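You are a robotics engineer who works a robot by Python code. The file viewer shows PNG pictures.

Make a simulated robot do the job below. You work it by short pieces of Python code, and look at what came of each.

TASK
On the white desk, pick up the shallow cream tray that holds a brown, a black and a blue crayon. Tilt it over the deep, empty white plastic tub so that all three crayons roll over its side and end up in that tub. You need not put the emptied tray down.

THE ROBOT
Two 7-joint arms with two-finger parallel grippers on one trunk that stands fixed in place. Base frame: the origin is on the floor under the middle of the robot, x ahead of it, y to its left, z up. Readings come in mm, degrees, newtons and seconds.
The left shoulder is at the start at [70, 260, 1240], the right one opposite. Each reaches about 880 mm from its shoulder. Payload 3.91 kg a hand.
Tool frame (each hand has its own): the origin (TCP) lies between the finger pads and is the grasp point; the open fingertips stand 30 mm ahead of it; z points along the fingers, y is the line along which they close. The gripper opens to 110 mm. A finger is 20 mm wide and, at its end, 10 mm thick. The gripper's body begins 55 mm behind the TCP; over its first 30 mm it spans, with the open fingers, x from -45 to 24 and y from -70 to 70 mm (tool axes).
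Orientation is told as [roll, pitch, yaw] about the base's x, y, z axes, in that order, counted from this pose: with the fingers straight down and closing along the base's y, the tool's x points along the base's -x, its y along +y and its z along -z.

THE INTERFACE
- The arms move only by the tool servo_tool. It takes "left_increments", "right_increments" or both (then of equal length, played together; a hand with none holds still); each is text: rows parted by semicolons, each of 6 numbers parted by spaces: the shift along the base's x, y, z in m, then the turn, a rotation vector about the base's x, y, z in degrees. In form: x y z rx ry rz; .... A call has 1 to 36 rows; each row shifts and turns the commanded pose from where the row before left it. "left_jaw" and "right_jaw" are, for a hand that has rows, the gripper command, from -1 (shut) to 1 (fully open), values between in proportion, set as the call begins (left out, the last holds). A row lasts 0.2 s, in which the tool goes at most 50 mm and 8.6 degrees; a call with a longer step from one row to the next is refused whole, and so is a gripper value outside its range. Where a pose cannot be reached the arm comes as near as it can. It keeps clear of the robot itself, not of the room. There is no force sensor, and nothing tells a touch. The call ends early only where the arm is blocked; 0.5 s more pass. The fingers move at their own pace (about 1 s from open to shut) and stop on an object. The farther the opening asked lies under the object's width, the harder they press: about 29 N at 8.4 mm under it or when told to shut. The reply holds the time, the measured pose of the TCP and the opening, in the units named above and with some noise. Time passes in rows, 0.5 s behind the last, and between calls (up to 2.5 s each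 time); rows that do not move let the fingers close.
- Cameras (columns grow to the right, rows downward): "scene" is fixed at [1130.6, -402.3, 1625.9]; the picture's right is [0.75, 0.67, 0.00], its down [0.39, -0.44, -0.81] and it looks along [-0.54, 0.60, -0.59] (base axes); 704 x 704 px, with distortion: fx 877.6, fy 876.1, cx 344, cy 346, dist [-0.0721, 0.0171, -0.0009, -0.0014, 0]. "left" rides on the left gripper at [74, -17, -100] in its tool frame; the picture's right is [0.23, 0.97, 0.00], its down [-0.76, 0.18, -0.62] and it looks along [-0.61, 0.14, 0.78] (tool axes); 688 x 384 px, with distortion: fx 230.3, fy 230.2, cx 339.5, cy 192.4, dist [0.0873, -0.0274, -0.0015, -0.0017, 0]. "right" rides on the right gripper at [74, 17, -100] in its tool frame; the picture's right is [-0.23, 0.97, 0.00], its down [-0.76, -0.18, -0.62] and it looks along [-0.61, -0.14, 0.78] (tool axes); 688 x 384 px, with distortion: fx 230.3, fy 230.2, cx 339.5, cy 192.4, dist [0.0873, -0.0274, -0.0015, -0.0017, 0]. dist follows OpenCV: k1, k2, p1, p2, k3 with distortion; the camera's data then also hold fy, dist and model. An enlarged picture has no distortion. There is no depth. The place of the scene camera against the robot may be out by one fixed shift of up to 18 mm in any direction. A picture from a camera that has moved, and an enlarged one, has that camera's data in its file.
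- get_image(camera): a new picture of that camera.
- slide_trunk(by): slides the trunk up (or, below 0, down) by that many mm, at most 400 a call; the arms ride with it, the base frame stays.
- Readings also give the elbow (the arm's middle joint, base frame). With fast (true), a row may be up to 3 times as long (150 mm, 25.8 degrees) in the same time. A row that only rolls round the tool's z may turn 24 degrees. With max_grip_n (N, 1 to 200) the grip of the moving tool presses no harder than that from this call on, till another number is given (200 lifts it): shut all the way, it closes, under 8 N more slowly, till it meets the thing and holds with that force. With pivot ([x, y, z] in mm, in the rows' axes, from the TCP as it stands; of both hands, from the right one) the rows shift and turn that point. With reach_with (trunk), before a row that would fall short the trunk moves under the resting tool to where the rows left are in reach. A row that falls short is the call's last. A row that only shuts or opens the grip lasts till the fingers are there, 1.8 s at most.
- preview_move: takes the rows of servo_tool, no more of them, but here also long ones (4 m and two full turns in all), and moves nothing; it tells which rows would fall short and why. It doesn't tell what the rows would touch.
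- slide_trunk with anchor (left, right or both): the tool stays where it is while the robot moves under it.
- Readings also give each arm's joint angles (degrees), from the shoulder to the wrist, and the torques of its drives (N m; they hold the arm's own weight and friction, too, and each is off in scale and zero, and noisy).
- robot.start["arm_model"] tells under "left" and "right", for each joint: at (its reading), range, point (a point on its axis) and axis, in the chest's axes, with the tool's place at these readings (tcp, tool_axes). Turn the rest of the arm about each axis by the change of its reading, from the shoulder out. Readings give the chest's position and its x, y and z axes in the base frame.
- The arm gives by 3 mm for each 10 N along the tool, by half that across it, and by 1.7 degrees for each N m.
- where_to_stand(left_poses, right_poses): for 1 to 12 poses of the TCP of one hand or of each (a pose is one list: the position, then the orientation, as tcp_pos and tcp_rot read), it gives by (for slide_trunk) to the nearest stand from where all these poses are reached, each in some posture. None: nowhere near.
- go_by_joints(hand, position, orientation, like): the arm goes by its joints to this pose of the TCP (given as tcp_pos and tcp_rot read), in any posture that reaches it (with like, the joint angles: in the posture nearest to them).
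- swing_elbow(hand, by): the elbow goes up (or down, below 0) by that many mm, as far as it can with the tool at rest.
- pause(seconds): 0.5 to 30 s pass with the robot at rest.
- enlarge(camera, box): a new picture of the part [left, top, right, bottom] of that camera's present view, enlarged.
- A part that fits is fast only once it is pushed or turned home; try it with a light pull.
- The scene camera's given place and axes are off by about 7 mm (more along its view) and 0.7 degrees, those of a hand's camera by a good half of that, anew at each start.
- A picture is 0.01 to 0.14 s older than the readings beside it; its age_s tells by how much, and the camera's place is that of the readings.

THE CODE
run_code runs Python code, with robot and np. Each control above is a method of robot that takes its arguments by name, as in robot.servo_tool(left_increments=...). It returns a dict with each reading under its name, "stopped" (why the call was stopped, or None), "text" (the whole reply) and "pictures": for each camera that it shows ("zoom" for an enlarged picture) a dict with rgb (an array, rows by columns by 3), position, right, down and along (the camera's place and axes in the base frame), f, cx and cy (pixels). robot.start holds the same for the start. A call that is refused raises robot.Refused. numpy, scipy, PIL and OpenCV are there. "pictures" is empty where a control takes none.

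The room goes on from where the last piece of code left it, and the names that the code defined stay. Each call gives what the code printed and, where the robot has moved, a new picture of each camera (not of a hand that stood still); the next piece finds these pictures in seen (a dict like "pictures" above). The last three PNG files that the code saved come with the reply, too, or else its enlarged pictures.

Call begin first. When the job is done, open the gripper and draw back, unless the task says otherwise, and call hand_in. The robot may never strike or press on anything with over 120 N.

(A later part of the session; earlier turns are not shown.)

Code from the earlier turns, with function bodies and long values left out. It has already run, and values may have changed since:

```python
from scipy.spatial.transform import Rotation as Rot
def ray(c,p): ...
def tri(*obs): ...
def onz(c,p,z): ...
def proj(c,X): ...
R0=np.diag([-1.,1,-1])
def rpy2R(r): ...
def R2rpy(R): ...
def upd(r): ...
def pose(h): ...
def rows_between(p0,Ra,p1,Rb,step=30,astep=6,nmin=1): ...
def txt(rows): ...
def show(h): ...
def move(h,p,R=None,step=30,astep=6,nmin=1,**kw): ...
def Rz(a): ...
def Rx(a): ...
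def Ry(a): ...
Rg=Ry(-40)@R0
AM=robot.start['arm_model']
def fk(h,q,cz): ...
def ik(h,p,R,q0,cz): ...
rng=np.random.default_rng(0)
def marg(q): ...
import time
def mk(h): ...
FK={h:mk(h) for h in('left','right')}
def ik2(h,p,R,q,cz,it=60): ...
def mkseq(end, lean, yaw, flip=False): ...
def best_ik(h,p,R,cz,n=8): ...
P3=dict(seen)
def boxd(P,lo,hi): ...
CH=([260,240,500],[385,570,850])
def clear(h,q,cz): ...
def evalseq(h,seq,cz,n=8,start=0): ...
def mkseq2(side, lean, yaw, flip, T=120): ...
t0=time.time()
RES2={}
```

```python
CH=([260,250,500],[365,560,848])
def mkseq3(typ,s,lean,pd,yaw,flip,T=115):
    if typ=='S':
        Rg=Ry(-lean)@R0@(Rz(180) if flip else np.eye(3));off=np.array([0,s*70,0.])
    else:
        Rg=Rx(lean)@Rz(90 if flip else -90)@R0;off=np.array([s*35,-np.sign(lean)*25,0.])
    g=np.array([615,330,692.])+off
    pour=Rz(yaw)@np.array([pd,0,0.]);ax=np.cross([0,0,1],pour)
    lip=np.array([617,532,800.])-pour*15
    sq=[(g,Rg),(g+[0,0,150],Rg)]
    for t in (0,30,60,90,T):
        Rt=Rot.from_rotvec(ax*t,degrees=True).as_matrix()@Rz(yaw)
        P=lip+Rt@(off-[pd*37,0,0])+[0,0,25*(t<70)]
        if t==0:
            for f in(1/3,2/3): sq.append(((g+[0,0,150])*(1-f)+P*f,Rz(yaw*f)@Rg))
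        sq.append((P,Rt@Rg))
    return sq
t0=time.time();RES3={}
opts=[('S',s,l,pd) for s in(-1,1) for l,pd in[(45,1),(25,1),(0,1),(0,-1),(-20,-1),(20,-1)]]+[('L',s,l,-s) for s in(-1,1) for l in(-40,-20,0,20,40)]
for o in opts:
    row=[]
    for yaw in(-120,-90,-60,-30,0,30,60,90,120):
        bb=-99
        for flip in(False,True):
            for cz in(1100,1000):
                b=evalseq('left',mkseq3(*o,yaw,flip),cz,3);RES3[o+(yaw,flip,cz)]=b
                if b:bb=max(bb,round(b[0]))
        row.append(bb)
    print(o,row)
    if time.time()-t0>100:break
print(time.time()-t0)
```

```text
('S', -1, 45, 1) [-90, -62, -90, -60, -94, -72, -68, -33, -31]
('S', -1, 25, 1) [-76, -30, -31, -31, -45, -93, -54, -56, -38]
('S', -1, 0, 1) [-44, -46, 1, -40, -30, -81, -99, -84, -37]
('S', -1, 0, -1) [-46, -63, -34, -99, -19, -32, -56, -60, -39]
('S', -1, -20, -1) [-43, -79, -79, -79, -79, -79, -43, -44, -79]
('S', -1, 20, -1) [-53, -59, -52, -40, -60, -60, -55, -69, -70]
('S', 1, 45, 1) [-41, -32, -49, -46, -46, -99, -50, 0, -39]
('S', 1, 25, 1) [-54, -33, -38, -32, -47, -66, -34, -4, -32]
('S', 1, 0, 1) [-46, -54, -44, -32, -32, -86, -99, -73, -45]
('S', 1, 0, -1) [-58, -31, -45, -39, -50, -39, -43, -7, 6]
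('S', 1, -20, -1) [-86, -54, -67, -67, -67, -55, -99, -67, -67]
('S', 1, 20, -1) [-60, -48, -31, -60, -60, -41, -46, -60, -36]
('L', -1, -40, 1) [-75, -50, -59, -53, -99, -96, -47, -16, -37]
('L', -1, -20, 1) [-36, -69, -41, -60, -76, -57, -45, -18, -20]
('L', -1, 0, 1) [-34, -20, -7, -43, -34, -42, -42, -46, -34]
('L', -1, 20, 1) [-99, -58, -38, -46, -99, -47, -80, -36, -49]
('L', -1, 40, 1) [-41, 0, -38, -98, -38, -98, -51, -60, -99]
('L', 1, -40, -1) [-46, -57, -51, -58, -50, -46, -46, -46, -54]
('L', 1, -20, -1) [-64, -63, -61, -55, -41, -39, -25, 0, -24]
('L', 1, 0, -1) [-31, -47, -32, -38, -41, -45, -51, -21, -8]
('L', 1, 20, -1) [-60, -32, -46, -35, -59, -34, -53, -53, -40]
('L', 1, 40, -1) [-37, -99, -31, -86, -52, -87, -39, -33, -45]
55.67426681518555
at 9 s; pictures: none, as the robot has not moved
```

```python
m=AM['left'];AX=np.array(m['axis']);AX/=np.linalg.norm(AX,axis=1)[:,None];PT=np.array(m['point']);AT=np.array(m['at']);RG=np.array(m['range'])
TCP0=np.array(m['tcp']);TA0=Rot.from_matrix(np.array(m['tool_axes']).T).as_matrix();SH=PT[1]
def rotm(i,q): return Rot.from_rotvec(np.radians(np.asarray(q)-AT[i])[:,None]*AX[i]).as_matrix()
def ap(R,v): return np.einsum('nij,nj->ni',R,np.broadcast_to(v,(len(R),3)))
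def solve_ang(a,u,v,c):
    # v . Rot(a,th) u = c  -> two th (deg), nan if none
    a=np.broadcast_to(a,np.broadcast(u,v).shape)
    k=(a*u).sum(-1)*(a*v).sum(-1);A=(u*v).sum(-1)-k;B=(np.cross(a,u)*v).sum(-1)
    ph=np.arctan2(B,A);d=np.arccos((c-k)/np.hypot(A,B));return np.degrees(ph+d),np.degrees(ph-d)
def ang_to(a,u,v):
    u=u-(u@a)[:,None]*a;v=v-(v@a)[:,None]*a
    return np.degrees(np.arctan2(np.cross(u,v)@a,(u*v).sum(1)))
def wrap(q,i): c=RG[i].mean();return (q-c+180)%360-180+c
Q5=np.linspace(-84,84,113)
def allik(p,R,cz):
    p=np.array(p,float)-[0,0,cz];Rr=R@TA0.T
    W=p+Rr@(PT[5]-TCP0);d=np.linalg.norm(W-SH)
    R5=rotm(4,Q5);w=ap(R5,PT[5]-PT[4])+PT[4]-PT[3];s=SH-PT[3]
    c=((w*w).sum(1)+s@s-d*d)/2
    q4=wrap(np.r_[solve_ang(AX[3],w,np.broadcast_to(s,w.shape),c)]+AT[3],3);q5=np.r_[Q5,Q5]
    ok=(q4>=RG[3,0])&(q4<=RG[3,1]);q4=q4[ok];q5=q5[ok]
    if not len(q4):return np.zeros((0,7)),np.zeros(0)
    R4=rotm(3,q4);R5=rotm(4,q5);R45=R4@R5
    Wq=ap(R4,ap(R5,PT[5]-PT[4])+PT[4]-PT[3])+PT[3]
    v=ap(R45.transpose(0,2,1),SH-Wq);tgt=Rr.T@(SH-W)
    q6=wrap(np.r_[solve_ang(AX[5],np.broadcast_to(AX[6],v.shape),v,tgt@AX[6])]+AT[5],5)
    idx=np.r_[np.arange(len(v)),np.arange(len(v))];ok=np.abs(q6)<=115;idx=idx[ok];q6=q6[ok]
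    if not len(q6):return np.zeros((0,7)),np.zeros(0)
    R6=rotm(5,q6);v2=ap(R6.transpose(0,2,1),v[idx])
    q7=wrap(ang_to(AX[6],np.broadcast_to(tgt,v2.shape),v2)+AT[6],6)
    Rs=Rr@(R45[idx]@R6@rotm(6,q7)).transpose(0,2,1)
    z=ap(Rs,AX[2])
    q2=wrap(np.r_[solve_ang(AX[1],np.broadcast_to(AX[2],z.shape),np.broadcast_to(AX[0],z.shape),z@AX[0])]+AT[1],1)
    j=np.r_[np.arange(len(z)),np.arange(len(z))];ok=(q2>=RG[1,0])&(q2<=RG[1,1]);j=j[ok];q2=q2[ok]
    if not len(q2):return np.zeros((0,7)),np.zeros(0)
    R2=rotm(1,q2);q1=wrap(ang_to(AX[0],ap(R2,AX[2]),z[j])+AT[0],0)
    R3=(rotm(0,q1)@R2).transpose(0,2,1)@Rs[j]
    q3=wrap(ang_to(AX[2],np.broadcast_to(AX[1],(len(j),3)),ap(R3,AX[1]))+AT[2],2)
    Q=np.c_[q1,q2,q3,q4[idx][j],q5[idx][j],q6[j],q7[j]]
    mg=np.minimum(Q-RG[:,0],RG[:,1]-Q).min(1)
    E=ap(Rs[j],PT[3]-SH)+SH+[0,0,cz];W5=ap(Rs[j],ap(R4[idx][j],PT[4]-PT[3])+PT[3]-SH)+SH+[0,0,cz]
    cl=np.full(len(Q),1e3)
    for P in [E*(1-f)+W5*f for f in(0,.25,.5,.75,1)]+[E*(1-f)+(SH+[0,0,cz])*f for f in(.2,.4)]+[(W+[0,0,cz])[None]]:
        for b in(CH,([425,0,600],[900,750,650]),([545,476,650],[690,590,768])):
            cl=np.minimum(cl,boxd(P,*b)-60)
    sc=np.minimum(mg,cl/2);ok=sc>0
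    return Q[ok],sc[ok]
t0=time.time();Q,sc=allik([615,262,700],Rg,1000);print(len(Q),time.time()-t0)
for q,s in list(zip(Q,sc))[::8]:
    a,B,P,_=FK['left'](q,1000);print(q.round(),round(s),a.round(),R2rpy(B).round(),P[3].round())
def stat(p,R):
    return max([allik(p,R,cz)[1].max(initial=-1) for cz in(1200,1100,1000,900)])
for o in opts:
    row=[]
    for yaw in(-90,-60,-30,0,30,60,90):
        bb=-1
        for flip in(False,True):
            sq=mkseq3(*o,yaw,flip);bb=max(bb,min(stat(*sq[i]) for i in(0,4,6,8)))
        row.append(round(bb))
    print(o,row)
print(time.time()-t0)
```

```text
27 0.010492324829101562
[ 71.  42. -78. 106. -68. -47. 139.] 0 [615. 262. 700.] [  0. -40.  -0.] [357. 491. 908.]
[  86.   41. -102.  107.  -56.  -42.  146.] 26 [615. 262. 700.] [  0. -40.  -0.] [373. 486. 974.]
[  99.   36. -124.  108.  -44.  -38.  153.] 19 [615. 262. 700.] [  0. -40.   0.] [ 389.  462. 1036.]
[ 109.   28. -143.  109.  -32.  -35.  161.] 4 [615. 262. 700.] [  0. -40.   0.] [ 403.  421. 1087.]
('S', -1, 45, 1) [11, 22, -1, -1, -1, -1, -1]
('S', -1, 25, 1) [10, 17, -1, -1, -1, -1, -1]
('S', -1, 0, 1) [14, 10, -1, -1, -1, -1, -1]
('S', -1, 0, -1) [-1, -1, -1, 1, 7, -1, -1]
('S', -1, -20, -1) [-1, 10, -1, -1, -1, -1, -1]
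('S', -1, 20, -1) [-1, -1, -1, -1, -1, -1, -1]
('S', 1, 45, 1) [-1, -1, -1, -1, -1, -1, 6]
('S', 1, 25, 1) [-1, -1, -1, -1, -1, -1, -1]
('S', 1, 0, 1) [-1, -1, -1, -1, -1, -1, -1]
('S', 1, 0, -1) [-1, -1, -1, 6, -1, 4, 14]
('S', 1, -20, -1) [-1, -1, -1, -1, -1, 8, 12]
('S', 1, 20, -1) [-1, -1, -1, -1, -1, -1, -1]
('L', -1, -40, 1) [-1, -1, -1, -1, -1, -1, 5]
('L', -1, -20, 1) [-1, -1, -1, -1, -1, -1, -1]
('L', -1, 0, 1) [10, 4, -1, -1, -1, -1, -1]
('L', -1, 20, 1) [8, 13, -1, -1, -1, -1, -1]
('L', -1, 40, 1) [6, 12, 11, -1, -1, -1, -1]
('L', 1, -40, -1) [-1, -1, -1, -1, -1, -1, 5]
('L', 1, -20, -1) [-1, -1, -1, -1, -1, 6, 8]
('L', 1, 0, -1) [-1, -1, 4, 2, -1, 8, 10]
('L', 1, 20, -1) [-1, 7, -1, 7, -1, -1, -1]
('L', 1, 40, -1) [13, -1, -1, 7, -1, -1, -1]
4.542536735534668
at 9 s; pictures: none, as the robot has not moved
```

```python
CZ=(1250,1200,1150,1100,1050,1000,950,900)
for lean in(35,45,55):
  for yaw in(-80,-70,-60,-50):
    sq=mkseq3('S',-1,lean,1,yaw,False)
    M=np.array([[allik(p,R,cz)[1].max(initial=-1) for cz in CZ] for p,R in sq])
    print(lean,yaw,'const',M.min(0).round(),'free',M.max(1).round())
sq=mkseq3('S',-1,45,1,-65,False)
for cz in (1100,1050,1000):
  print(cz)
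  for p,R in sq:
    Q,sc=allik(p,R,cz)
    if len(Q):
        Qa=Q[Q[:,0]>0];sa=sc[Q[:,0]>0]
        if len(sa):
            i=sa.argmax();print(p.round(),R2rpy(R).round(),Qa[i].round(),round(sa[i]),FK['left'](Qa[i],cz)[2][3].round(),'q3 range',Qa[:,2].min().round(),Qa[:,2].max().round());continue
    print(p.round(),'none')
```

```text
35 -80 const [11.  9.  8.  8.  6.  4.  3.  2.] free [38. 40. 52. 50. 23. 26. 21. 11. 14.]
35 -70 const [13. 11. 10.  7.  6.  6.  4.  4.] free [38. 40. 50. 52. 39. 27. 21. 13. 18.]
35 -60 const [-1. 13. 12. 10. 10.  9.  9.  9.] free [38. 40. 49. 54. 45. 28. 21. 17. 19.]
35 -50 const [-1. -1. 17. 14. 13. 13. 12. 11.] free [38. 40. 48. 55. 51. 28. 22. 19. 18.]
45 -80 const [-1.  8.  8.  7.  6.  5.  3.  3.] free [27. 45. 51. 54. 22. 28. 25. 13. 10.]
45 -70 const [-1. 10.  8.  7.  6.  5.  5.  4.] free [27. 45. 49. 48. 39. 31. 25. 14. 13.]
45 -60 const [-1. 15. 12. 10.  8.  8.  7.  7.] free [27. 45. 47. 44. 51. 33. 24. 17. 22.]
45 -50 const [-1. 19. 16. 15. 14. 12. 10. 10.] free [27. 45. 46. 41. 47. 34. 24. 19. 21.]
55 -80 const [-1. -1.  5.  2.  5.  5.  5.  5.] free [15. 32. 35. 42. 24. 28. 27. 16. 10.]
55 -70 const [4. 6. 5. 2. 6. 6. 6. 6.] free [15. 32. 33. 34. 39. 34. 27. 16. 12.]
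55 -60 const [4. 6. 5. 2. 8. 8. 7. 7.] free [15. 32. 32. 29. 55. 39. 27. 18. 18.]
55 -50 const [ 4.  6.  5.  2. 10. 13.  9.  7.] free [15. 32. 31. 26. 39. 42. 26. 20. 19.]
1100
[615. 260. 692.] [  0. -45.   0.] [  80.   37. -121.   99.  -21.  -49.  132.] 26 [ 380.  467. 1030.] q3 range -143.0 21.0
[615. 260. 842.] [  0. -45.   0.] [ 87.  43. -96. 112. -62. -46. 149.] 22 [ 368.  494. 1079.] q3 range -147.0 -57.0
[587. 357. 836.] [  0. -45. -22.] [ 56.  64. -59. 111. -50. -25.  96.] 33 [ 239.  587. 1007.] q3 range -147.0 147.0
[559. 453. 831.] [  0. -45. -43.] [ 75.  75. -86.  96. -38.  13.  69.] 46 [ 191.  618. 1069.] q3 range -145.0 146.0
[532. 550. 825.] [  0. -45. -65.] [  93.   70. -112.   66.  -48.   49.   35.] 35 [ 226.  606. 1095.] q3 range -146.0 -61.0
[534. 545. 844.] [  0. -15. -65.] [ 110.   61. -126.   75.  -64.   26.   41.] 20 [ 267.  580. 1153.] q3 range -146.0 146.0
[539. 533. 857.] [  0.  15. -65.] [109.  -0. 124.  84.  44.  30. 114.] 23 [ 433.  283. 1210.] q3 range -145.0 147.0
[547. 516. 837.] [  0.  45. -65.] [102. -11. 135.  81.   4.  43. 109.] 12 [ 441.  207. 1159.] q3 range 66.0 147.0
[554. 502. 834.] [ -0.  70. -65.] [ 89. -15. 139.  67. -34.  57.  91.] 8 [ 440.  180. 1069.] q3 range 67.0 147.0
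1050
[615. 260. 692.] [  0. -45.   0.] [  86.   39. -120.  105.  -32.  -49.  139.] 27 [ 381.  474. 1015.] q3 range -145.0 15.0
[615. 260. 842.] [  0. -45.   0.] [ 95.  42. -98. 114. -68. -41. 156.] 16 [ 371.  490. 1073.] q3 range -145.0 -73.0
[587. 357. 836.] [  0. -45. -22.] [ 73.  66. -71. 113. -52. -21. 104.] 31 [ 246.  593. 1006.] q3 range -146.0 147.0
[559. 453. 831.] [  0. -45. -43.] [  95.   77. -103.   98.  -39.   15.   74.] 44 [ 188.  621. 1054.] q3 range -147.0 147.0
[532. 550. 825.] [  0. -45. -65.] [ 103.   71. -117.   68.  -54.   50.   35.] 30 [ 219.  609. 1071.] q3 range -147.0 -70.0
[534. 545. 844.] [  0. -15. -65.] [118.  20. 128.  77.  64.  31. 113.] 19 [ 385.  413. 1196.] q3 range -147.0 147.0
[539. 533. 857.] [  0.  15. -65.] [116.  -0. 125.  85.  42.  35. 112.] 22 [ 418.  283. 1199.] q3 range -146.0 146.0
[547. 516. 837.] [  0.  45. -65.] [108. -12. 135.  84.   3.  45. 105.] 11 [ 433.  202. 1146.] q3 range 67.0 147.0
[554. 502. 834.] [ -0.  70. -65.] [ 95. -16. 140.  72. -38.  56.  86.] 7 [ 440.  174. 1059.] q3 range 61.0 146.0
1000
[615. 260. 692.] [  0. -45.   0.] [  90.   40. -114.  109.  -44.  -48.  146.] 26 [377. 482. 990.] q3 range -147.0 -86.0
[615. 260. 842.] [  0. -45.   0.] [103.  41. -98. 115. -72. -34. 160.] 12 [ 367.  488. 1062.] q3 range -146.0 -82.0
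[587. 357. 836.] [  0. -45. -22.] [ 91.  66. -85. 115. -54. -16. 111.] 29 [ 249.  594. 1006.] q3 range -146.0 147.0
[559. 453. 831.] [  0. -45. -43.] [ 106.   77. -106.   99.  -45.   17.   77.] 39 [ 184.  621. 1024.] q3 range -146.0 147.0
[532. 550. 825.] [  0. -45. -65.] [ 114.   70. -122.   68.  -60.   51.   35.] 24 [ 215.  607. 1046.] q3 range -146.0 146.0
[534. 545. 844.] [  0. -15. -65.] [124.  20. 128.  76.  64.  37. 115.] 19 [ 367.  412. 1181.] q3 range -146.0 146.0
[539. 533. 857.] [  0.  15. -65.] [121.  -0. 124.  84.  42.  41. 111.] 23 [ 402.  282. 1183.] q3 range -147.0 147.0
[547. 516. 837.] [  0.  45. -65.] [114. -12. 136.  85.   0.  48. 100.] 11 [ 421.  200. 1131.] q3 range 68.0 146.0
[554. 502. 834.] [ -0.  70. -65.] [101. -17. 140.  75. -39.  56.  82.] 6 [ 435.  167. 1045.] q3 range 58.0 147.0
at 9 s; pictures: none, as the robot has not moved
```

```python
from scipy.spatial.distance import cdist
def mkseq4(typ,s,lean,pd,yaw,flip,T=115,zl=800):
    if typ=='S':
        Rg=Ry(-lean)@R0@(Rz(180) if flip else np.eye(3));off=np.array([0,s*70,0.])
    else:
        Rg=Rx(lean)@Rz(90 if flip else -90)@R0;off=np.array([s*35,-np.sign(lean)*25,0.])
    g=np.array([615,330,692.])+off
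    pour=Rz(yaw)@np.array([pd,0,0.]);ax=np.cross([0,0,1],pour)
    lip=np.array([617,532,zl*1.])-pour*15
    sq=[(g+[0,0,z],Rg) for z in(0,50,100,150)]
    for t in np.linspace(0,T,13):
        Rt=Rot.from_rotvec(ax*t,degrees=True).as_matrix()@Rz(yaw)
        P=lip+Rt@(off-[pd*37,0,0])+[0,0,35*max(0,np.cos(np.radians(t)))]
        if t==0:
            for f in np.linspace(0,1,9)[1:-1]: sq.append(((g+[0,0,150])*(1-f)+P*f,Rz(yaw*f)@Rg))
        sq.append((P,Rt@Rg))
    return sq
def dp(sq,cz,thr=24):
    Qs=[];Vs=[];Bk=[]
    for i in (len(sq)-1,0):
        if not len(allik(*sq[i],cz)[0]):return -1,None
    for i,(p,R) in enumerate(sq):
        Q,sc=allik(p,R,cz)
        if not len(Q):return -1,None
        if i==0:V=sc.copy();b=None
        else:
            D=cdist(Q,Qs[-1],'chebyshev');M=np.where(D<thr,Vs[-1][None]-1e-3*D,-1);b=M.argmax(1);V=np.minimum(M.max(1),sc)
            if V.max()<0:return -1,None
        Qs.append(Q);Vs.append(V);Bk.append(b)
    k=Vs[-1].argmax();v=Vs[-1][k];path=[]
    for i in range(len(sq)-1,-1,-1):
        path.append(Qs[i][k])
        if i:k=Bk[i][k]
    return v,np.array(path[::-1])
t0=time.time();OUT=[]
opts=[('S',s,l,pd) for s in(-1,1) for l,pd in[(45,1),(30,1),(15,1),(0,1),(10,-1),(0,-1),(-20,-1)]]+[('L',s,l,-s) for s in(-1,1) for l in(-45,-30,-15,0,15,30,45)]
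for o in opts:
    for yaw in(-110,-90,-75,-60,-45,-30,0,30,45,60,75,90,110):
        for flip in(False,True):
            sq=mkseq4(*o,yaw,flip)
            for cz in(1200,1120,1040,960):
                v,path=dp(sq,cz)
                if v>0:OUT.append((round(v,1),o,yaw,flip,cz,path))
OUT.sort(key=lambda x:-x[0])
for o in OUT[:45]:print(o[:5],o[5][0].round(),o[5][-1].round())
print(time.time()-t0)
```

```text
(np.float64(14.1), ('L', 1, 0, -1), 110, True, 1040) [ 95.  -8. 131.  59.  57.  24. -56.] [69. -2. 77. 23. 42. 97. 55.]
(np.float64(9.3), ('L', -1, 0, 1), -75, False, 1120) [ 92. -12. 135.  76.  46.  11. 112.] [59.  0. 75. 17.  0. 97. 25.]
(np.float64(9.3), ('L', -1, 0, 1), -75, True, 1120) [ 92. -12. 135.  76.  46.  11. -68.] [  59.   -0.   75.   18.    0.   97. -155.]
(np.float64(9.2), ('S', 1, 15, 1), 110, True, 1120) [  80.   43. -110.   74.  -50.   -8.  -58.] [ 53.  50. -75.  25. -32. 105.  33.]
(np.float64(9.1), ('L', -1, 0, 1), -75, False, 1040) [102. -13. 136.  85.  48.  16. 108.] [67. -6. 67. 30. 52. 86. 65.]
(np.float64(9.1), ('L', -1, 0, 1), -75, True, 1040) [102. -13. 136.  85.  48.  16. -72.] [  67.   -6.   67.   30.   52.   86. -115.]
(np.float64(8.9), ('S', 1, 0, -1), 110, False, 1120) [  85.   -2.  125.   56.   57.   15. -150.] [ 57.  -8.  79.  36.  40.  93. -25.]
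(np.float64(8.4), ('S', 1, 0, -1), 90, False, 1200) [  72.    4.  120.   32.   58.   13. -135.] [47. -3. 64. 25. 50. 82. -4.]
(np.float64(8.4), ('S', 1, 0, -1), 110, True, 1120) [ 85.  -2. 125.  56.  57.  15.  30.] [ 57.  -9.  79.  36.  40.  93. 155.]
(np.float64(7.4), ('S', 1, 15, 1), 110, True, 1040) [  93.   45. -117.   83.  -54.   -4.  -51.] [ 51.  62. -59.  48. -38.  90.  38.]
(np.float64(6.4), ('L', 1, -15, -1), 110, True, 1040) [ 91.   6. 133.  42.  72.  23. -51.] [ 68. -14. 119.  51. -76.  42. -36.]
(np.float64(5.7), ('S', -1, 0, 1), -90, True, 1200) [ 79. -12. 136.  51.  44.  18.  38.] [46. -5. 63. 29. 46. 80. -7.]
(np.float64(5.7), ('S', 1, 0, -1), 75, False, 1040) [  94.   -5.  123.   66.   62.   17. -154.] [ 72. -15. 133.  80. -74.  11. -84.]
(np.float64(5.7), ('S', 1, 0, -1), 75, True, 1040) [ 96.  -4. 128.  67.  57.  20.  23.] [ 72. -15. 133.  80. -74.  11.  96.]
(np.float64(5.3), ('L', 1, -15, -1), 75, True, 1040) [ 91.   6. 133.  42.  72.  23. -51.] [ 77. -17. 136.  87. -76.  -7.   8.]
(np.float64(5.2), ('S', -1, 0, 1), -75, True, 1120) [ 91. -15. 140.  67.  44.  19.  31.] [ 55.  -9.  71.  37.  54.  86. -13.]
(np.float64(5.2), ('S', -1, 0, 1), -60, True, 1120) [ 91. -15. 140.  67.  44.  19.  31.] [ 57.  -3.  84.  24.   4. 107. -61.]
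(np.float64(5.2), ('L', -1, -30, 1), 90, False, 1040) [  96.   45. -130.   75.  -36.   36.   42.] [ 63.  51. -66.  18. -57. 105. 122.]
(np.float64(5.2), ('L', -1, -30, 1), 90, True, 1040) [  96.   45. -130.   75.  -36.   36. -138.] [ 63.  51. -67.  17. -57. 106. -58.]
(np.float64(5.1), ('S', -1, 0, 1), -60, True, 1040) [102. -17. 140.  76.  46.  21.  28.] [ 65. -11.  81.  42.  45.  97. -31.]
(np.float64(5.1), ('S', 1, 30, 1), 110, True, 1120) [  79.   49. -114.   86.  -32.  -22.  -59.] [ 54.  61. -78.  46. -18.  85.  46.]
(np.float64(5.0), ('S', -1, 0, 1), -75, True, 1040) [102. -17. 140.  76.  46.  21.  28.] [  59.  -18.   97.   61.  -51.   65. -102.]
(np.float64(4.9), ('S', -1, 0, 1), -110, True, 1040) [102. -17. 140.  76.  46.  21.  28.] [ 72. -13. 136.  82. -76.   4. -80.]
(np.float64(4.9), ('S', -1, 0, 1), -90, True, 1040) [102. -17. 140.  76.  46.  21.  28.] [ 68. -17. 125.  70. -70.  33. -98.]
(np.float64(4.9), ('S', 1, 0, -1), 90, False, 1040) [  94.   -5.  123.   66.   62.   17. -154.] [ 68. -17. 125.  70. -70.  33. -98.]
(np.float64(4.9), ('S', 1, 0, -1), 90, True, 1040) [ 96.  -4. 128.  67.  57.  20.  23.] [ 68. -17. 125.  70. -70.  33.  82.]
(np.float64(4.8), ('S', -1, 0, 1), -110, True, 960) [112. -18. 142.  81.  48.  27.  26.] [ 83. -17. 135.  95. -72.  -1. -78.]
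(np.float64(4.8), ('L', -1, -30, 1), 110, True, 960) [ 106.   46. -131.   81.  -42.   39. -136.] [ 54.  74. -85.  74.  57.  35.  28.]
(np.float64(4.7), ('S', 1, 10, -1), 110, False, 1120) [  85.   -7.  122.   69.   54.   -2. -155.] [ 56.  -1.  81.  21.  39. 108. -24.]
(np.float64(4.7), ('S', 1, 10, -1), 110, True, 1120) [ 88.  -5. 128.  70.  50.   1.  21.] [ 57.   0.  83.  18.  40. 110. 157.]
(np.float64(4.7), ('S', 1, 0, -1), 75, False, 960) [ 103.   -6.  121.   71.   66.   22. -155.] [ 83. -17. 136.  92. -72.   4. -83.]
(np.float64(4.7), ('S', 1, 0, -1), 75, True, 960) [106.  -5. 128.  73.  58.  26.  20.] [ 83. -17. 136.  93. -72.   4.  97.]
(np.float64(4.7), ('S', 1, 0, -1), 110, False, 1040) [  94.   -5.  123.   66.   62.   17. -154.] [ 54. -18.  66.  62.  27.  75. -48.]
(np.float64(4.7), ('S', 1, 0, -1), 110, True, 1040) [ 96.  -4. 128.  67.  57.  20.  23.] [ 54. -18.  66.  62.  27.  75. 132.]
(np.float64(4.6), ('L', 1, -15, -1), 90, True, 1040) [ 91.   6. 133.  42.  72.  23. -51.] [ 77. -17. 136.  77. -75.  10.  -9.]
(np.float64(4.2), ('L', 1, 15, -1), -60, False, 1120) [  83.    8. -129.   40.  -66.   13.   39.] [ 45.  47. -34.  21. -66.  87. -81.]
(np.float64(4.1), ('L', 1, -15, -1), 75, True, 960) [102.   5. 136.  52.  72.  30. -55.] [ 89. -18. 138.  98. -75. -14.   8.]
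(np.float64(4.1), ('L', 1, -15, -1), 110, True, 960) [102.   5. 136.  52.  72.  30. -55.] [ 82. -18. 128.  66. -75.  31. -34.]
(np.float64(4.0), ('S', 1, 10, -1), 90, False, 1200) [  77.   -3.  127.   56.   46.   -0. -151.] [ 47.   6.  70.   6.  26. 103. -23.]
(np.float64(3.9), ('L', -1, -30, 1), 110, False, 1200) [  73.   34. -131.   51.  -21.   41.   40.] [ 39.  42. -32.  16. -39.  88. 122.]
(np.float64(3.9), ('L', -1, -30, 1), 110, True, 1200) [  73.   34. -131.   51.  -21.   41. -140.] [ 44.  40. -40.   6. -39.  95. -59.]
(np.float64(3.8), ('S', -1, 0, 1), -90, True, 960) [112. -18. 142.  81.  48.  27.  26.] [ 82. -18. 134.  82. -74.  22. -99.]
(np.float64(3.8), ('S', 1, 0, -1), 90, False, 960) [ 103.   -6.  121.   71.   66.   22. -155.] [ 82. -18. 134.  82. -74.  22. -99.]
(np.float64(3.8), ('S', 1, 0, -1), 90, True, 960) [106.  -5. 128.  73.  58.  26.  20.] [ 82. -18. 134.  82. -74.  22.  81.]
(np.float64(3.5), ('L', 1, -15, -1), 90, True, 960) [102.   5. 136.  52.  72.  30. -55.] [ 89. -19. 139.  88. -74.   3.  -9.]
21.006766080856323
at 9 s; pictures: none, as the robot has not moved
```

```python
t0=time.time();OUT2=[]
opts=[('S',s,l,1) for s in(-1,1) for l in(55,45,30,15)]+[('L',s,l,-s) for s in(-1,1) for l in(-60,-45,-30,30,45,60)]
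for o in opts:
    for yaw in(-135,-120,-105,-90,-75,-60,-45,-30,0,30,45,60,75,90,105,120,135):
        for flip in(False,True):
            sq=mkseq4(*o,yaw,flip)[11:]
            for cz in(1400,1330,1260,1190,1120,1040,960):
                v,path=dp(sq,cz)
                if v>0:OUT2.append((round(v,1),o,yaw,flip,cz,path))
OUT2.sort(key=lambda x:-x[0]);done=set()
for o in OUT2:
    if o[1:3] in done:continue
    done.add(o[1:3]);print(o[:5],o[5][0].round(),o[5][-1].round())
    if len(done)>45:break
print(time.time()-t0)
```

```text
(np.float64(19.2), ('L', -1, 45, 1), -75, False, 1330) [ 34.  61. -68.  68.  -8. -18. -89.] [  48.   16. -128.   25.  -18.  -91. -120.]
(np.float64(19.2), ('L', 1, -45, -1), 105, False, 1330) [ 34.  61. -68.  68.  -8. -18.  91.] [  48.   16. -128.   25.  -18.  -91.   60.]
(np.float64(17.0), ('L', -1, -60, 1), 75, False, 1190) [ 23.  70. -51. 100.  -4. -14.  71.] [ 39.  47. -40.  23. -27.  83. 147.]
(np.float64(17.0), ('L', 1, 60, -1), -105, False, 1190) [  23.   70.  -51.  100.   -4.  -14. -109.] [ 40.  47. -41.  23. -27.  83. -33.]
(np.float64(16.5), ('L', -1, 60, 1), -60, False, 1330) [ 30.  58. -78.  75.  22. -39. -87.] [  51.   21. -126.   38.    0.  -94. -142.]
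(np.float64(16.5), ('L', 1, -60, -1), 120, False, 1330) [ 30.  58. -78.  75.  22. -39.  93.] [  51.   22. -127.   38.    0.  -94.   38.]
(np.float64(16.4), ('L', -1, 30, 1), -75, False, 1260) [ 36.   8.  50.  74.  22. -78. 120.] [41. -5. 49. 27. 39. 68. 70.]
(np.float64(16.4), ('L', 1, -30, -1), 105, True, 1260) [ 36.   8.  50.  74.  22. -78. 120.] [41. -5. 49. 27. 39. 68. 70.]
(np.float64(15.6), ('L', -1, 45, 1), -60, False, 1260) [ 32.  -4.  60.  88.  10. -62. 133.] [40. -7. 46. 33. 40. 60. 65.]
(np.float64(15.6), ('L', 1, -45, -1), 120, True, 1260) [ 32.  -4.  60.  88.  10. -62. 133.] [40. -7. 46. 33. 40. 60. 65.]
(np.float64(15.0), ('L', -1, -60, 1), 60, False, 1040) [ 29.  83. -37. 107. -26.   4.  78.] [ 66.  53. -70.  20. -50.  98. 140.]
(np.float64(15.0), ('L', 1, 60, -1), -120, True, 1040) [ 29.  83. -37. 107. -26.   4.  78.] [ 66.  53. -70.  20. -50.  98. 140.]
(np.float64(14.0), ('S', -1, 30, 1), -45, False, 1040) [122.  23. 130.  89.  66.  17. 121.] [ 81.  -9. 112.  41.  10. 101. 124.]
(np.float64(13.5), ('S', -1, 45, 1), -45, False, 960) [135.  32. 133.  89.  69.  23. 121.] [ 98.  -9. 117.  52.  38.  93. 143.]
(np.float64(13.5), ('L', -1, 30, 1), -60, False, 1190) [ 80.   1. 100.  86.  60. -33.  41.] [50. -8. 59. 32. 44. 74. 61.]
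(np.float64(13.5), ('L', 1, -30, -1), 120, True, 1190) [ 80.   1. 100.  86.  60. -33.  41.] [50. -8. 59. 32. 44. 74. 61.]
(np.float64(13.4), ('L', -1, -45, 1), 90, True, 1120) [ 51.  67. -57. 107. -46. -35. -74.] [ 45.  50. -30.  23. -68.  78. -69.]
(np.float64(13.4), ('L', 1, 45, -1), -90, False, 1120) [ 51.  67. -57. 107. -46. -35. -74.] [ 45.  50. -30.  23. -68.  78. -69.]
(np.float64(12.3), ('L', -1, -60, 1), 90, False, 1260) [ 20.  57. -51.  93.   6. -28.  67.] [ 32.  41. -21.  19. -36.  72. 128.]
(np.float64(12.3), ('L', 1, 60, -1), -90, False, 1260) [  20.   57.  -51.   93.    6.  -28. -113.] [ 32.  40. -22.  19. -36.  73. -52.]
(np.float64(12.0), ('S', -1, 15, 1), -105, False, 1260) [  53.   32.   33.   22.  -24.  -94. -124.] [  51.   22.  -97.   32.  -66. -102.   18.]
(np.float64(11.9), ('L', -1, 30, 1), -90, False, 1260) [ 66.  62. -95.  61. -32.   2. -88.] [  54.   18. -118.   31.  -66. -102.  -75.]
(np.float64(11.9), ('L', 1, -30, -1), 90, True, 1260) [ 66.  62. -95.  61. -32.   2. -88.] [  54.   18. -118.   31.  -66. -102.  -75.]
(np.float64(11.6), ('L', -1, 45, 1), -45, False, 1190) [ 44. -11.  58.  99.  51. -54. 102.] [ 51. -10.  58.  34.  45.  69.  56.]
(np.float64(11.6), ('L', 1, -45, -1), 135, False, 1190) [ 44. -11.  58.  99.  51. -54. -78.] [  51.  -10.   58.   34.   45.   69. -124.]
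(np.float64(10.6), ('S', -1, 30, 1), -60, True, 1120) [107.  31. 136.  70.  72.  21. -65.] [ 73. -11. 100.  44.  44.  82. -25.]
(np.float64(10.6), ('S', -1, 15, 1), -60, True, 1120) [108.  20. 128.  76.  64.  20. -64.] [ 66.  -9.  96.  35.  28.  95. -37.]
(np.float64(10.4), ('S', -1, 15, 1), -75, True, 1190) [ 95.  26. 132.  56.  69.  21. -68.] [ 56. -10.  83.  37.  36.  79. -25.]
(np.float64(10.4), ('S', 1, 15, 1), 120, False, 1120) [ 105.   31. -135.   69.  -74.   19. -116.] [  39.   56.  -45.   43.  -45.   82. -156.]
(np.float64(10.3), ('S', -1, 55, 1), -45, False, 960) [134.  38. 137.  88.  74.  21. 119.] [104. -12. 126.  61.   8.  84. 118.]
(np.float64(9.9), ('L', -1, 30, 1), -30, False, 1040) [118.  -4. 128. 106.  26.  -1.  48.] [ 68.  -5.  80.  28.  14. 100.  14.]
(np.float64(9.9), ('L', -1, 60, 1), -45, False, 1260) [ 26. -13.  57.  93.   9. -37. 146.] [41. -8. 41. 34. 48. 52. 65.]
(np.float64(9.9), ('L', 1, -60, -1), 135, False, 1260) [ 26. -13.  57.  93.   9. -37. -34.] [  41.   -8.   41.   34.   48.   52. -115.]
(np.float64(9.5), ('L', -1, -45, 1), 75, False, 1040) [ 71.  76. -69. 110. -50. -15. 100.] [ 64.  52. -67.  19. -54. 101. 131.]
(np.float64(9.5), ('L', -1, 30, 1), -45, False, 1120) [ 89.  -6. 100.  98.  58. -23.  49.] [60. -9. 73. 33. 33. 86. 41.]
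(np.float64(9.5), ('L', 1, -30, -1), 135, False, 1120) [  89.   -6.  100.   98.   58.  -23. -131.] [  60.   -9.   73.   33.   33.   86. -139.]
(np.float64(9.5), ('L', 1, 45, -1), -105, False, 1040) [ 71.  76. -69. 110. -50. -15. -80.] [ 64.  52. -67.  19. -54. 101. -49.]
(np.float64(8.7), ('L', -1, -30, 1), 105, True, 1120) [  99.   54. -116.   96.  -54.  -21.  -36.] [ 46.  48. -33.  20. -68.  84. -76.]
(np.float64(8.7), ('L', 1, 30, -1), -75, False, 1120) [  99.   54. -116.   96.  -54.  -21.  -36.] [ 46.  48. -33.  20. -68.  84. -76.]
(np.float64(8.0), ('S', -1, 15, 1), -90, False, 1260) [ 49.  34.  40.  23. -60. -92. -78.] [ 51.  13. -91.  13. -48. -99.  -3.]
(np.float64(8.0), ('S', 1, 15, 1), 105, False, 1040) [ 118.   35. -139.   82.  -75.   18. -127.] [  61.   59.  -76.   39.  -36.  102. -144.]
(np.float64(8.0), ('L', -1, 45, 1), -30, False, 1120) [ 52. -14.  51. 104.  72. -38.  95.] [62. -8. 76. 31. 36. 85. 38.]
(np.float64(7.1), ('L', -1, 60, 1), -75, False, 1040) [  95.   85. -110.  104.  -18.  -30.  -75.] [  99.   49. -140.  106.  -30. -108. -129.]
(np.float64(7.1), ('L', 1, -60, -1), 105, False, 1040) [  94.   85. -110.  104.  -18.  -30.  105.] [  99.   49. -140.  106.  -30. -108.   51.]
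(np.float64(6.5), ('S', -1, 55, 1), -30, False, 960) [136.  30. 133. 104.  69.   3. 119.] [101.   1. 136.  38.  15. 108. 138.]
(np.float64(6.5), ('S', -1, 30, 1), -90, True, 1260) [ 57.  32.  41.  15.  20. -97.  27.] [  46.   22. -104.   33.   69. -108.   72.]
14.447084903717041
at 9 s; pictures: none, as the robot has not moved
```

```python
import os; print(os.cpu_count())
TUB=([545,476,650],[690,590,768])
def grid(lo,hi,n): return np.array(np.meshgrid(*[np.linspace(a,b,k) for a,b,k in zip(lo,hi,n)])).reshape(3,-1).T
GB=np.vstack([grid([-45,-70,-100],[24,70,-55],[3,7,3]),grid([54,-40,-122],[96,5,-85],[2,2,2]),
   [[48*np.cos(a),48*np.sin(a),z] for a in np.arange(0,6.28,.52) for z in(-120,-150,-190,-230)]])
def gclear(p,R):
    P=GB@R.T+p
    return min(boxd(P,*TUB).min(),P[:,2].min()-650,boxd(P,*CH).min())
def mkseq5(typ,s,lean,pd,yaw,flip,T=110):
    for zl in(790,800,815,830,850):
        sq=mkseq4(typ,s,lean,pd,yaw,flip,T,zl)
        if min(gclear(*x) for x in sq[11:])>=15:return sq,zl
    return None,None
CZS=np.arange(960,1401,40)
def dpv(sq,thr=24,cap=14,czs=CZS):
    # backwards from the pour's end, trunk may change by one step per waypoint
    sq=sq[::-1];L=[]
    for i,(p,R) in enumerate(sq):
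        cur={}
        for k,cz in enumerate(czs):
            if i and not any(j in L[-1] for j in(k-1,k,k+1)):continue
            Q,sc=allik(p,R,cz)
            if not len(Q):continue
            sc=np.minimum(sc,cap)
            if i==0:cur[k]=(Q,sc,None,None);continue
            V=np.full(len(Q),-1.);bk=np.zeros(len(Q),int);bj=np.zeros(len(Q),int)
            for j in(k-1,k,k+1):
                if j not in L[-1]:continue
                D=cdist(Q,L[-1][j][0],'chebyshev');M=np.where(D<thr,L[-1][j][1][None]-1e-4*D*D-0.03*(j!=k),-1)
                b=M.argmax(1);v=M.max(1);u=v>V;V[u]=v[u];bk[u]=b[u];bj[u]=j
            V=np.minimum(V,sc);u=V>2
            if u.any():cur[k]=(Q[u],V[u],bk[u],bj[u])
        if not cur:return -1,None,None
        L.append(cur)
    k=max(L[-1],key=lambda k:L[-1][k][1].max());n=L[-1][k][1].argmax();v=L[-1][k][1][n];path=[];cz=[]
    for i in range(len(sq)-1,-1,-1):
        c=L[i][k];path.append(c[0][n]);cz.append(czs[k])
        if i:n,k=c[2][n],c[3][n]
    return v,np.array(path),np.array(cz)
t0=time.time();OUT3=[]
opts=[('S',s,l,1) for s in(-1,1) for l in(45,30,15)]+[('L',s,l,-s) for s in(-1,1) for l in(-45,-30,-15,15,30,45)]
for o in opts:
    for yaw in(-105,-90,-75,-60,-45,45,60,75,90,105):
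        for flip in(False,True):
            sq,zl=mkseq5(*o,yaw,flip)
            if sq is None or gclear(*sq[0])<8:continue
            if stat(*sq[0])<2:continue
            v,path,cz=dpv(sq,cap=25)
            if v>0:OUT3.append((round(v,1),o,yaw,flip,zl,path,cz))
OUT3.sort(key=lambda x:-x[0])
for o in OUT3[:30]:print(o[:5],o[5][0].round(),o[5][-1].round(),o[6][[0,3,11,17,-1]])
print(time.time()-t0)
```

```text
2
(np.float64(22.7), ('L', -1, 45, 1), -75, False, 815) [ 50.   4. -58.  25. -48. -82. -10.] [  53.   16. -124.   30.  -54.  -91.  -86.] [1240 1360 1320 1320 1320]
(np.float64(22.7), ('L', 1, 45, -1), -90, False, 815) [ 56.   3. -50.  25. -32. -89. -35.] [ 40.  50. -27.  29. -58.  74. -64.] [1160 1280 1200 1160 1160]
(np.float64(21.6), ('L', -1, 30, 1), -90, False, 815) [ 44.   9. -47.  32. -38. -74. -26.] [  52.   16. -125.   27.  -48.  -92.  -86.] [1280 1360 1320 1320 1320]
(np.float64(21.6), ('L', -1, 30, 1), -90, True, 815) [ 36.   8. -39.  42.  -8. -82. 124.] [  52.   16. -125.   27.  -48.  -92.   94.] [1280 1400 1320 1320 1320]
(np.float64(21.6), ('L', 1, 15, -1), -60, False, 830) [ 48.   5. -20.  24. -10. -72. -70.] [ 39.  47. -34.  25. -46.  84. -67.] [1240 1360 1360 1360 1200]
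(np.float64(21.6), ('L', 1, 45, -1), -105, False, 815) [ 56.   3. -50.  24. -33. -88. -33.] [ 57.  55. -58.  29. -44.  92. -43.] [1160 1280 1200 1080 1080]
(np.float64(21.2), ('L', 1, -15, -1), 75, True, 815) [  87.   27. -126.   48.  -51.   35. -149.] [  51.   17. -125.   26.  -40.  -93.  -88.] [1080 1200 1200 1320 1320]
(np.float64(21.0), ('L', -1, 15, 1), -105, False, 815) [ 45.  13. -41.  34. -52. -61. -19.] [  51.   17. -125.   26.  -40.  -93.  -88.] [1280 1400 1280 1320 1320]
(np.float64(21.0), ('L', -1, 15, 1), -105, True, 815) [ 34.   3. -16.  33.  10. -68.  92.] [  51.   17. -125.   26.  -40.  -93.   92.] [1320 1360 1280 1320 1320]
(np.float64(20.7), ('L', 1, 30, -1), -75, False, 815) [ 53.   5. -40.  24. -32. -78. -40.] [ 42.  49. -31.  24. -62.  80. -73.] [1200 1280 1280 1280 1160]
(np.float64(20.6), ('L', 1, 30, -1), -75, True, 815) [ 53.   5. -40.  25. -30. -79. 139.] [ 42.  49. -31.  25. -62.  79. 107.] [1200 1320 1280 1280 1160]
(np.float64(19.8), ('L', 1, -15, -1), 90, True, 815) [ 48.   6.  25.  31.   2. -83.  68.] [43. -3. 49. 22. 46. 68. 85.] [1200 1320 1320 1320 1280]
(np.float64(19.7), ('L', -1, 15, 1), -90, True, 815) [ 38.  -3.  -5.  24.  30. -60.  69.] [ 43.  -3.  49.  22.  46.  67. -95.] [1320 1360 1360 1360 1280]
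(np.float64(19.2), ('L', -1, 45, 1), -75, True, 815) [ 41.  -4. -49.  23.  50. -80.  78.] [  53.   16. -124.   30.  -54.  -91.   94.] [1240 1360 1320 1320 1320]
(np.float64(19.2), ('L', -1, 45, 1), -60, False, 815) [ 47.   6. -55.  31. -42. -87. -17.] [  50.   15. -111.   22.  -20.  -95. -127.] [1240 1360 1360 1360 1320]
(np.float64(19.2), ('L', -1, 45, 1), -60, True, 815) [ 41.  -4. -49.  23.  50. -80.  78.] [  47.   16. -115.   22.   20.  -95.   19.] [1240 1360 1360 1360 1320]
(np.float64(18.9), ('S', -1, 15, 1), -105, False, 800) [ 30.  -0.   0.  41.   0. -56.  -0.] [  48.   20. -105.   27.  -36.  -90.   -5.] [1320 1320 1240 1320 1320]
(np.float64(18.8), ('L', -1, 30, 1), -75, True, 815) [ 38.  -3. -27.  27.  44. -69.  72.] [ 43.  -4.  45.  24.  51.  63. -97.] [1280 1360 1360 1360 1280]
(np.float64(18.7), ('L', 1, 45, -1), -105, True, 815) [ 57.   2. -51.  22. -34. -87. 148.] [ 57.  55. -58.  29. -44.  92. 137.] [1160 1280 1200 1080 1080]
(np.float64(18.7), ('L', 1, 45, -1), -90, True, 815) [ 57.   2. -51.  22. -34. -87. 148.] [ 39.  50. -27.  30. -58.  73. 116.] [1160 1280 1200 1160 1160]
(np.float64(18.6), ('L', -1, 30, 1), -45, True, 815) [ 38.  -4. -25.  26.  45. -68.  70.] [  63.   -4.   82.   21.   40.   92. -127.] [1280 1400 1400 1360 1160]
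(np.float64(18.6), ('L', 1, 30, -1), -90, False, 815) [ 53.   5. -40.  24. -32. -78. -40.] [ 57.  54. -57.  27. -48.  95. -52.] [1200 1280 1240 1120 1080]
(np.float64(18.6), ('L', 1, 30, -1), -90, True, 815) [ 54.   5. -40.  24. -32. -78. 140.] [ 56.  54. -57.  27. -48.  95. 128.] [1200 1280 1240 1120 1080]
(np.float64(18.5), ('L', -1, 15, 1), -60, True, 815) [ 39.  -3.  -3.  23.  32. -59.  67.] [  66.   -4.   78.   23.   60.   91. -107.] [1320 1360 1360 1320 1120]
(np.float64(18.5), ('L', 1, -15, -1), 105, True, 815) [ 54.   5.  29.  22.  27. -77.  43.] [51. -4. 69. 23. 34. 81. 64.] [1200 1320 1360 1360 1240]
(np.float64(18.4), ('L', -1, 15, 1), -75, True, 815) [ 39.  -3.  -3.  23.  32. -59.  67.] [  52.   -3.   69.   21.   36.   82. -115.] [1320 1360 1360 1360 1240]
(np.float64(17.8), ('L', -1, 30, 1), -60, True, 815) [ 39.  -5. -23.  24.  46. -66.  68.] [  52.   -4.   68.   22.   39.   79. -118.] [1280 1400 1400 1400 1240]
(np.float64(17.7), ('L', 1, 15, -1), -60, True, 815) [ 49.   5. -22.  22. -15. -71. 115.] [ 43.  48. -33.  23. -62.  83. 101.] [1240 1320 1320 1240 1160]
(np.float64(17.4), ('L', -1, 45, 1), -45, True, 815) [ 41.  -5. -47.  20.  51. -77.  77.] [  54.   -4.   69.   21.   44.   77. -119.] [1240 1360 1400 1400 1240]
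(np.float64(16.6), ('L', -1, -15, 1), 105, True, 815) [  93.   39. -130.   76.  -44.   22. -137.] [ 57.  53. -58.  26. -51.  98. -60.] [1080 1080 1080 1080 1080]
45.77888250350952
at 9 s; pictures: none, as the robot has not moved
```

```python
def dps(sq,czs=CZS,want=18,wt=150,q0=None):
    L=[]
    for i,(p,R) in enumerate(sq):
        cur={}
        for k,cz in enumerate(czs):
            if i and not any(j in L[-1] for j in(k-1,k,k+1)):continue
            Q,sc=allik(p,R,cz);u=sc>3;Q=Q[u];sc=sc[u]
            if not len(Q):continue
            pen=3*np.maximum(0,want-sc)**2
            if i==0:cur[k]=(Q,pen+(0 if q0 is None else ((Q-q0)**2).sum(1)),None,None,sc);continue
            V=np.full(len(Q),1e9);bk=np.zeros(len(Q),int);bj=np.zeros(len(Q),int)
            for j in(k-1,k,k+1):
                if j not in L[-1]:continue
                M=cdist(Q,L[-1][j][0],'sqeuclidean')+L[-1][j][1][None]+wt*(j!=k)
                b=M.argmin(1);v=M.min(1);u=v<V;V[u]=v[u];bk[u]=b[u];bj[u]=j
            cur[k]=(Q,V+pen,bk,bj,sc)
        if not cur:return 1e9,None,None,None
        L.append(cur)
    k=min(L[-1],key=lambda k:L[-1][k][1].min());n=L[-1][k][1].argmin();v=L[-1][k][1][n];path=[];cz=[];ss=[]
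    for i in range(len(sq)-1,-1,-1):
        c=L[i][k];path.append(c[0][n]);cz.append(czs[k]);ss.append(c[4][n])
        if i:n,k=c[2][n],c[3][n]
    return v,np.array(path[::-1]),np.array(cz[::-1]),np.array(ss[::-1])
t0=time.time();OUT4=[]
for o in OUT3[:60]:
    sq,zl=mkseq5(*o[1],o[2],o[3]);v,path,cz,ss=dps(sq)
    OUT4.append((round(v),o[1],o[2],o[3],zl,path,cz,ss))
OUT4.sort(key=lambda x:x[0])
for o in OUT4[:16]:print(o[:5],o[5][0].round(),o[5][-1].round(),o[6][[0,3,11,17,-1]],o[7].min().round(),np.abs(np.diff(o[5],axis=0)).max().round())
for o in OUT4[:3]:
    print(o[:5])
    for q,cz,s in zip(*o[5:]):
        P=FK['left'](q,cz)[2];print('  ',q.round(),cz,round(s),P[3].round(),P[4].round(),P[5].round())
print(time.time()-t0)
```

```text
0 1320 1240] 8.0 17.0
(4013, ('L', 1, 15, -1), -45, True, 830) [ 46.   8. -18.  38. -26. -83. 122.] [ 26.  39.   1.  33. -57.  60.  96.] [1200 1320 1320 1320 1240] 8.0 17.0
(4041, ('L', 1, 15, -1), -60, True, 815) [ 46.   8. -18.  37. -27. -82. 124.] [ 33.  49. -21.  36. -50.  75. 114.] [1200 1320 1320 1320 1160] 12.0 14.0
(3621, ('L', 1, 30, -1), -60, True, 830)
   [ 51.   8. -32.  38. -39. -90. 143.] 1160 17 [378. 297. 941.] [603. 264. 887.] [650. 210. 857.]
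   [ 50.   8. -29.  41. -39. -93. 142.] 1200 22 [375. 300. 977.] [602. 265. 933.] [650. 210. 907.]
   [ 49.   8. -27.  44. -39. -96. 141.] 1240 19 [ 372.  301. 1014.] [601. 266. 979.] [650. 210. 957.]
   [ 49.   8. -25.  47. -39. -98. 139.] 1280 17 [ 370.  302. 1052.] [ 600.  266. 1026.] [ 650.  210. 1007.]
   [ 46.  11. -24.  53. -44. -97. 136.] 1280 18 [ 358.  322. 1041.] [ 590.  287. 1028.] [ 636.  228. 1009.]
   [ 44.  14. -23.  58. -48. -95. 132.] 1280 20 [ 347.  341. 1034.] [ 579.  309. 1032.] [ 623.  248. 1012.]
   [ 42.  17. -22.  62. -51. -92. 127.] 1280 23 [ 336.  360. 1028.] [ 568.  332. 1035.] [ 609.  269. 1015.]
   [ 40.  20. -21.  66. -54. -89. 122.] 1280 26 [ 325.  380. 1026.] [ 557.  355. 1040.] [ 597.  292. 1018.]
   [ 39.  24. -21.  69. -57. -84. 117.] 1280 27 [ 315.  401. 1026.] [ 547.  379. 1046.] [ 585.  317. 1021.]
   [ 38.  27. -21.  71. -58. -78. 112.] 1280 26 [ 304.  422. 1029.] [ 536.  403. 1052.] [ 574.  342. 1024.]
   [ 38.  31. -22.  73. -60. -71. 108.] 1280 24 [ 295.  446. 1037.] [ 527.  428. 1060.] [ 565.  369. 1027.]
   [ 38.  35. -23.  74. -60. -63. 102.] 1280 24 [ 286.  468. 1047.] [ 518.  453. 1067.] [ 557.  397. 1030.]
   [ 36.  39. -23.  77. -60. -53. 107.] 1280 24 [ 271.  489. 1054.] [ 504.  474. 1078.] [ 543.  420. 1038.]
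   [ 32.  40. -17.  79. -58. -46. 107.] 1280 26 [ 252.  498. 1047.] [ 484.  497. 1078.] [ 529.  445. 1042.]
   [ 29.  43. -14.  81. -56. -36. 109.] 1280 28 [ 233.  511. 1047.] [ 465.  518. 1075.] [ 514.  469. 1040.]
   [ 25.  44. -10.  81. -52. -26. 109.] 1280 32 [ 214.  519. 1043.] [ 446.  538. 1067.] [ 500.  494. 1033.]
   [ 21.  45.  -7.  79. -50. -16. 110.] 1280 34 [ 197.  524. 1039.] [ 428.  557. 1054.] [ 487.  518. 1021.]
   [ 18.  44.  -2.  77. -48.  -6. 109.] 1280 36 [ 184.  522. 1030.] [ 412.  574. 1036.] [ 474.  540. 1003.]
   [ 16.  43.   1.  73. -46.   4. 109.] 1280 38 [ 176.  519. 1024.] [ 399.  590. 1015.] [462. 560. 982.]
   [ 15.  42.   4.  67. -46.  15. 108.] 1280 38 [ 173.  514. 1017.] [388. 603. 992.] [452. 578. 956.]
   [ 14.  42.   9.  68. -48.  21. 112.] 1240 28 [167. 516. 977.] [378. 616. 960.] [444. 592. 927.]
   [ 15.  41.   9.  60. -48.  32. 111.] 1240 19 [172. 510. 973.] [372. 624. 934.] [437. 603. 897.]
   [ 17.  40.   8.  52. -48.  43. 111.] 1240 14 [182. 506. 974.] [370. 630. 911.] [433. 611. 870.]
   [ 21.  40.   4.  41. -50.  56. 110.] 1240 8 [201. 502. 979.] [373. 634. 889.] [431. 614. 841.]
(3629, ('L', 1, 15, -1), -60, False, 830)
   [ 51.   9. -24.  30. -40. -76. -42.] 1200 28 [378. 307. 983.] [600. 305. 908.] [650. 256. 876.]
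   [ 50.   9. -22.  33. -44. -78. -40.] 1240 31 [ 377.  310. 1023.] [601. 308. 956.] [650. 256. 926.]
   [ 50.  10. -20.  35. -46. -81. -38.] 1280 33 [ 376.  313. 1062.] [ 603.  311. 1003.] [650. 256. 976.]
   [ 50.  10. -19.  36. -50. -83. -36.] 1320 32 [ 376.  314. 1103.] [ 605.  313. 1051.] [ 650.  256. 1026.]
   [ 49.  12. -19.  39. -54. -81. -40.] 1320 30 [ 371.  330. 1099.] [ 600.  333. 1055.] [ 642.  274. 1028.]
   [ 49.  15. -20.  42. -58. -79. -43.] 1320 26 [ 366.  347. 1099.] [ 597.  354. 1060.] [ 634.  292. 1031.]
   [ 48.  17. -20.  44. -62. -76. -48.] 1320 22 [ 360.  363. 1098.] [ 592.  373. 1065.] [ 627.  312. 1034.]
   [ 48.  20. -22.  46. -64. -72. -53.] 1320 20 [ 355.  380. 1101.] [ 587.  393. 1072.] [ 620.  332. 1037.]
   [ 48.  23. -23.  48. -66. -68. -59.] 1320 18 [ 349.  397. 1103.] [ 582.  413. 1078.] [ 613.  353. 1040.]
   [ 48.  26. -27.  48. -68. -62. -63.] 1320 16 [ 346.  416. 1111.] [ 578.  432. 1086.] [ 607.  375. 1043.]
   [ 48.  29. -28.  49. -68. -58. -71.] 1320 16 [ 339.  431. 1114.] [ 571.  452. 1091.] [ 601.  397. 1046.]
   [ 49.  32. -31.  49. -68. -52. -78.] 1320 16 [ 335.  447. 1122.] [ 566.  471. 1098.] [ 596.  420. 1049.]
   [ 48.  37. -35.  54. -68. -39. -72.] 1320 16 [ 320.  474. 1131.] [ 552.  493. 1111.] [ 581.  446. 1057.]
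   [ 45.  40. -31.  58. -66. -30. -72.] 1320 18 [ 300.  492. 1128.] [ 532.  519. 1113.] [ 566.  473. 1060.]
   [ 42.  44. -30.  60. -63. -19. -72.] 1320 21 [ 281.  510. 1128.] [ 513.  542. 1111.] [ 550.  500. 1057.]
   [ 39.  46. -28.  59. -60.  -8. -72.] 1320 24 [ 264.  521. 1125.] [ 493.  565. 1102.] [ 534.  527. 1048.]
   [ 37.  47. -27.  57. -57.   3. -74.] 1320 27 [ 251.  529. 1123.] [ 476.  586. 1089.] [ 520.  553. 1034.]
   [ 35.  48. -25.  52. -56.  15. -76.] 1320 28 [ 245.  530. 1119.] [ 461.  606. 1071.] [ 506.  576. 1014.]
   [ 33.  50. -22.  55. -56.  23. -73.] 1280 28 [ 230.  543. 1085.] [ 446.  625. 1045.] [493. 598. 990.]
   [ 31.  52. -18.  56. -56.  32. -70.] 1240 28 [ 219.  552. 1048.] [ 433.  641. 1015.] [483. 616. 962.]
   [ 29.  53. -13.  56. -56.  39. -67.] 1200 28 [ 211.  556. 1009.] [421. 655. 982.] [474. 631. 930.]
   [ 27.  53.  -9.  57. -54.  46. -63.] 1160 28 [203. 558. 967.] [411. 664. 945.] [468. 643. 897.]
   [ 28.  51. -11.  50. -51.  58. -63.] 1160 22 [209. 552. 961.] [408. 667. 918.] [463. 650. 866.]
   [ 30.  49. -15.  43. -48.  70. -62.] 1160 13 [221. 542. 956.] [409. 666. 890.] [462. 653. 835.]
(3658, ('L', 1, -30, -1), 105, True, 815)
   [ 53.   8.  39.  28.   9. -91.  53.] 1160 16 [381. 329. 954.] [588. 409. 878.] [650. 450. 857.]
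   [ 52.   7.  38.  32.  10. -94.  53.] 1200 21 [380. 322. 990.] [589. 407. 925.] [650. 450. 907.]
   [ 52.   6.  38.  36.  10. -97.  53.] 1240 18 [ 379.  317. 1027.] [588. 405. 972.] [650. 450. 957.]
   [ 51.   5.  37.  39.  10. -99.  54.] 1280 16 [ 378.  313. 1064.] [ 588.  405. 1018.] [ 650.  450. 1007.]
   [  47.    5.   40.   49.   15. -100.   58.] 1280 15 [ 362.  310. 1043.] [ 565.  424. 1016.] [ 619.  479. 1008.]
   [ 45.   4.  43.  56.  20. -99.  62.] 1280 16 [ 351.  309. 1030.] [ 544.  441. 1016.] [ 588.  504. 1009.]
   [ 43.   4.  46.  62.  24. -97.  66.] 1280 18 [ 342.  309. 1020.] [ 525.  455. 1017.] [ 560.  524. 1010.]
   [ 42.   4.  48.  66.  28. -94.  71.] 1280 21 [ 336.  310. 1014.] [ 510.  467. 1019.] [ 535.  540. 1011.]
   [ 41.   4.  51.  69.  33. -90.  76.] 1280 25 [ 333.  312. 1011.] [ 497.  478. 1021.] [ 514.  553. 1012.]
   [ 41.   5.  53.  70.  38. -85.  81.] 1280 28 [ 333.  315. 1012.] [ 489.  488. 1025.] [ 497.  564. 1013.]
   [ 42.   5.  55.  71.  42. -78.  85.] 1280 28 [ 336.  319. 1016.] [ 485.  499. 1030.] [ 485.  575. 1014.]
   [ 44.   6.  57.  70.  45. -71.  91.] 1280 29 [ 341.  326. 1023.] [ 484.  511. 1035.] [ 479.  585. 1015.]
   [ 41.   4.  51.  74.  48. -66.  90.] 1280 27 [ 333.  311. 1011.] [ 489.  483. 1039.] [ 486.  559. 1024.]
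   [ 40.   2.  45.  76.  51. -59.  88.] 1280 25 [ 327.  296. 1003.] [ 495.  455. 1040.] [ 493.  532. 1027.]
   [ 40.  -1.  45.  78.  52. -49.  82.] 1280 22 [ 329.  274. 1003.] [ 501.  428. 1041.] [ 500.  504. 1025.]
   [ 38.  -3.  42.  79.  52. -40.  81.] 1280 20 [322. 258. 996.] [ 504.  400. 1033.] [ 508.  476. 1018.]
   [ 36.  -5.  38.  78.  52. -31.  81.] 1280 18 [313. 246. 988.] [ 506.  374. 1019.] [ 515.  450. 1006.]
   [ 34.  -6.  34.  76.  52. -21.  82.] 1280 17 [304. 237. 982.] [ 508.  350. 1003.] [521. 425. 988.]
   [ 32.  -6.  29.  72.  54. -12.  83.] 1280 17 [295. 236. 975.] [510. 329. 981.] [527. 403. 967.]
   [32. -7. 28. 67. 54. -1. 84.] 1280 16 [293. 231. 974.] [512. 311. 959.] [533. 383. 941.]
   [32. -7. 28. 60. 54. 11. 84.] 1280 16 [295. 228. 976.] [515. 296. 936.] [537. 367. 912.]
   [34. -7. 28. 50. 56. 24. 86.] 1280 16 [304. 231. 982.] [520. 286. 912.] [540. 355. 882.]
   [38. -6. 32. 38. 57. 40. 88.] 1280 17 [322. 239. 997.] [528. 281. 894.] [543. 346. 855.]
   [37. -5. 25. 40. 62. 42. 86.] 1240 11 [317. 238. 953.] [529. 273. 859.] [544. 342. 826.]
24.408332109451294
at 9 s; pictures: none, as the robot has not moved
```

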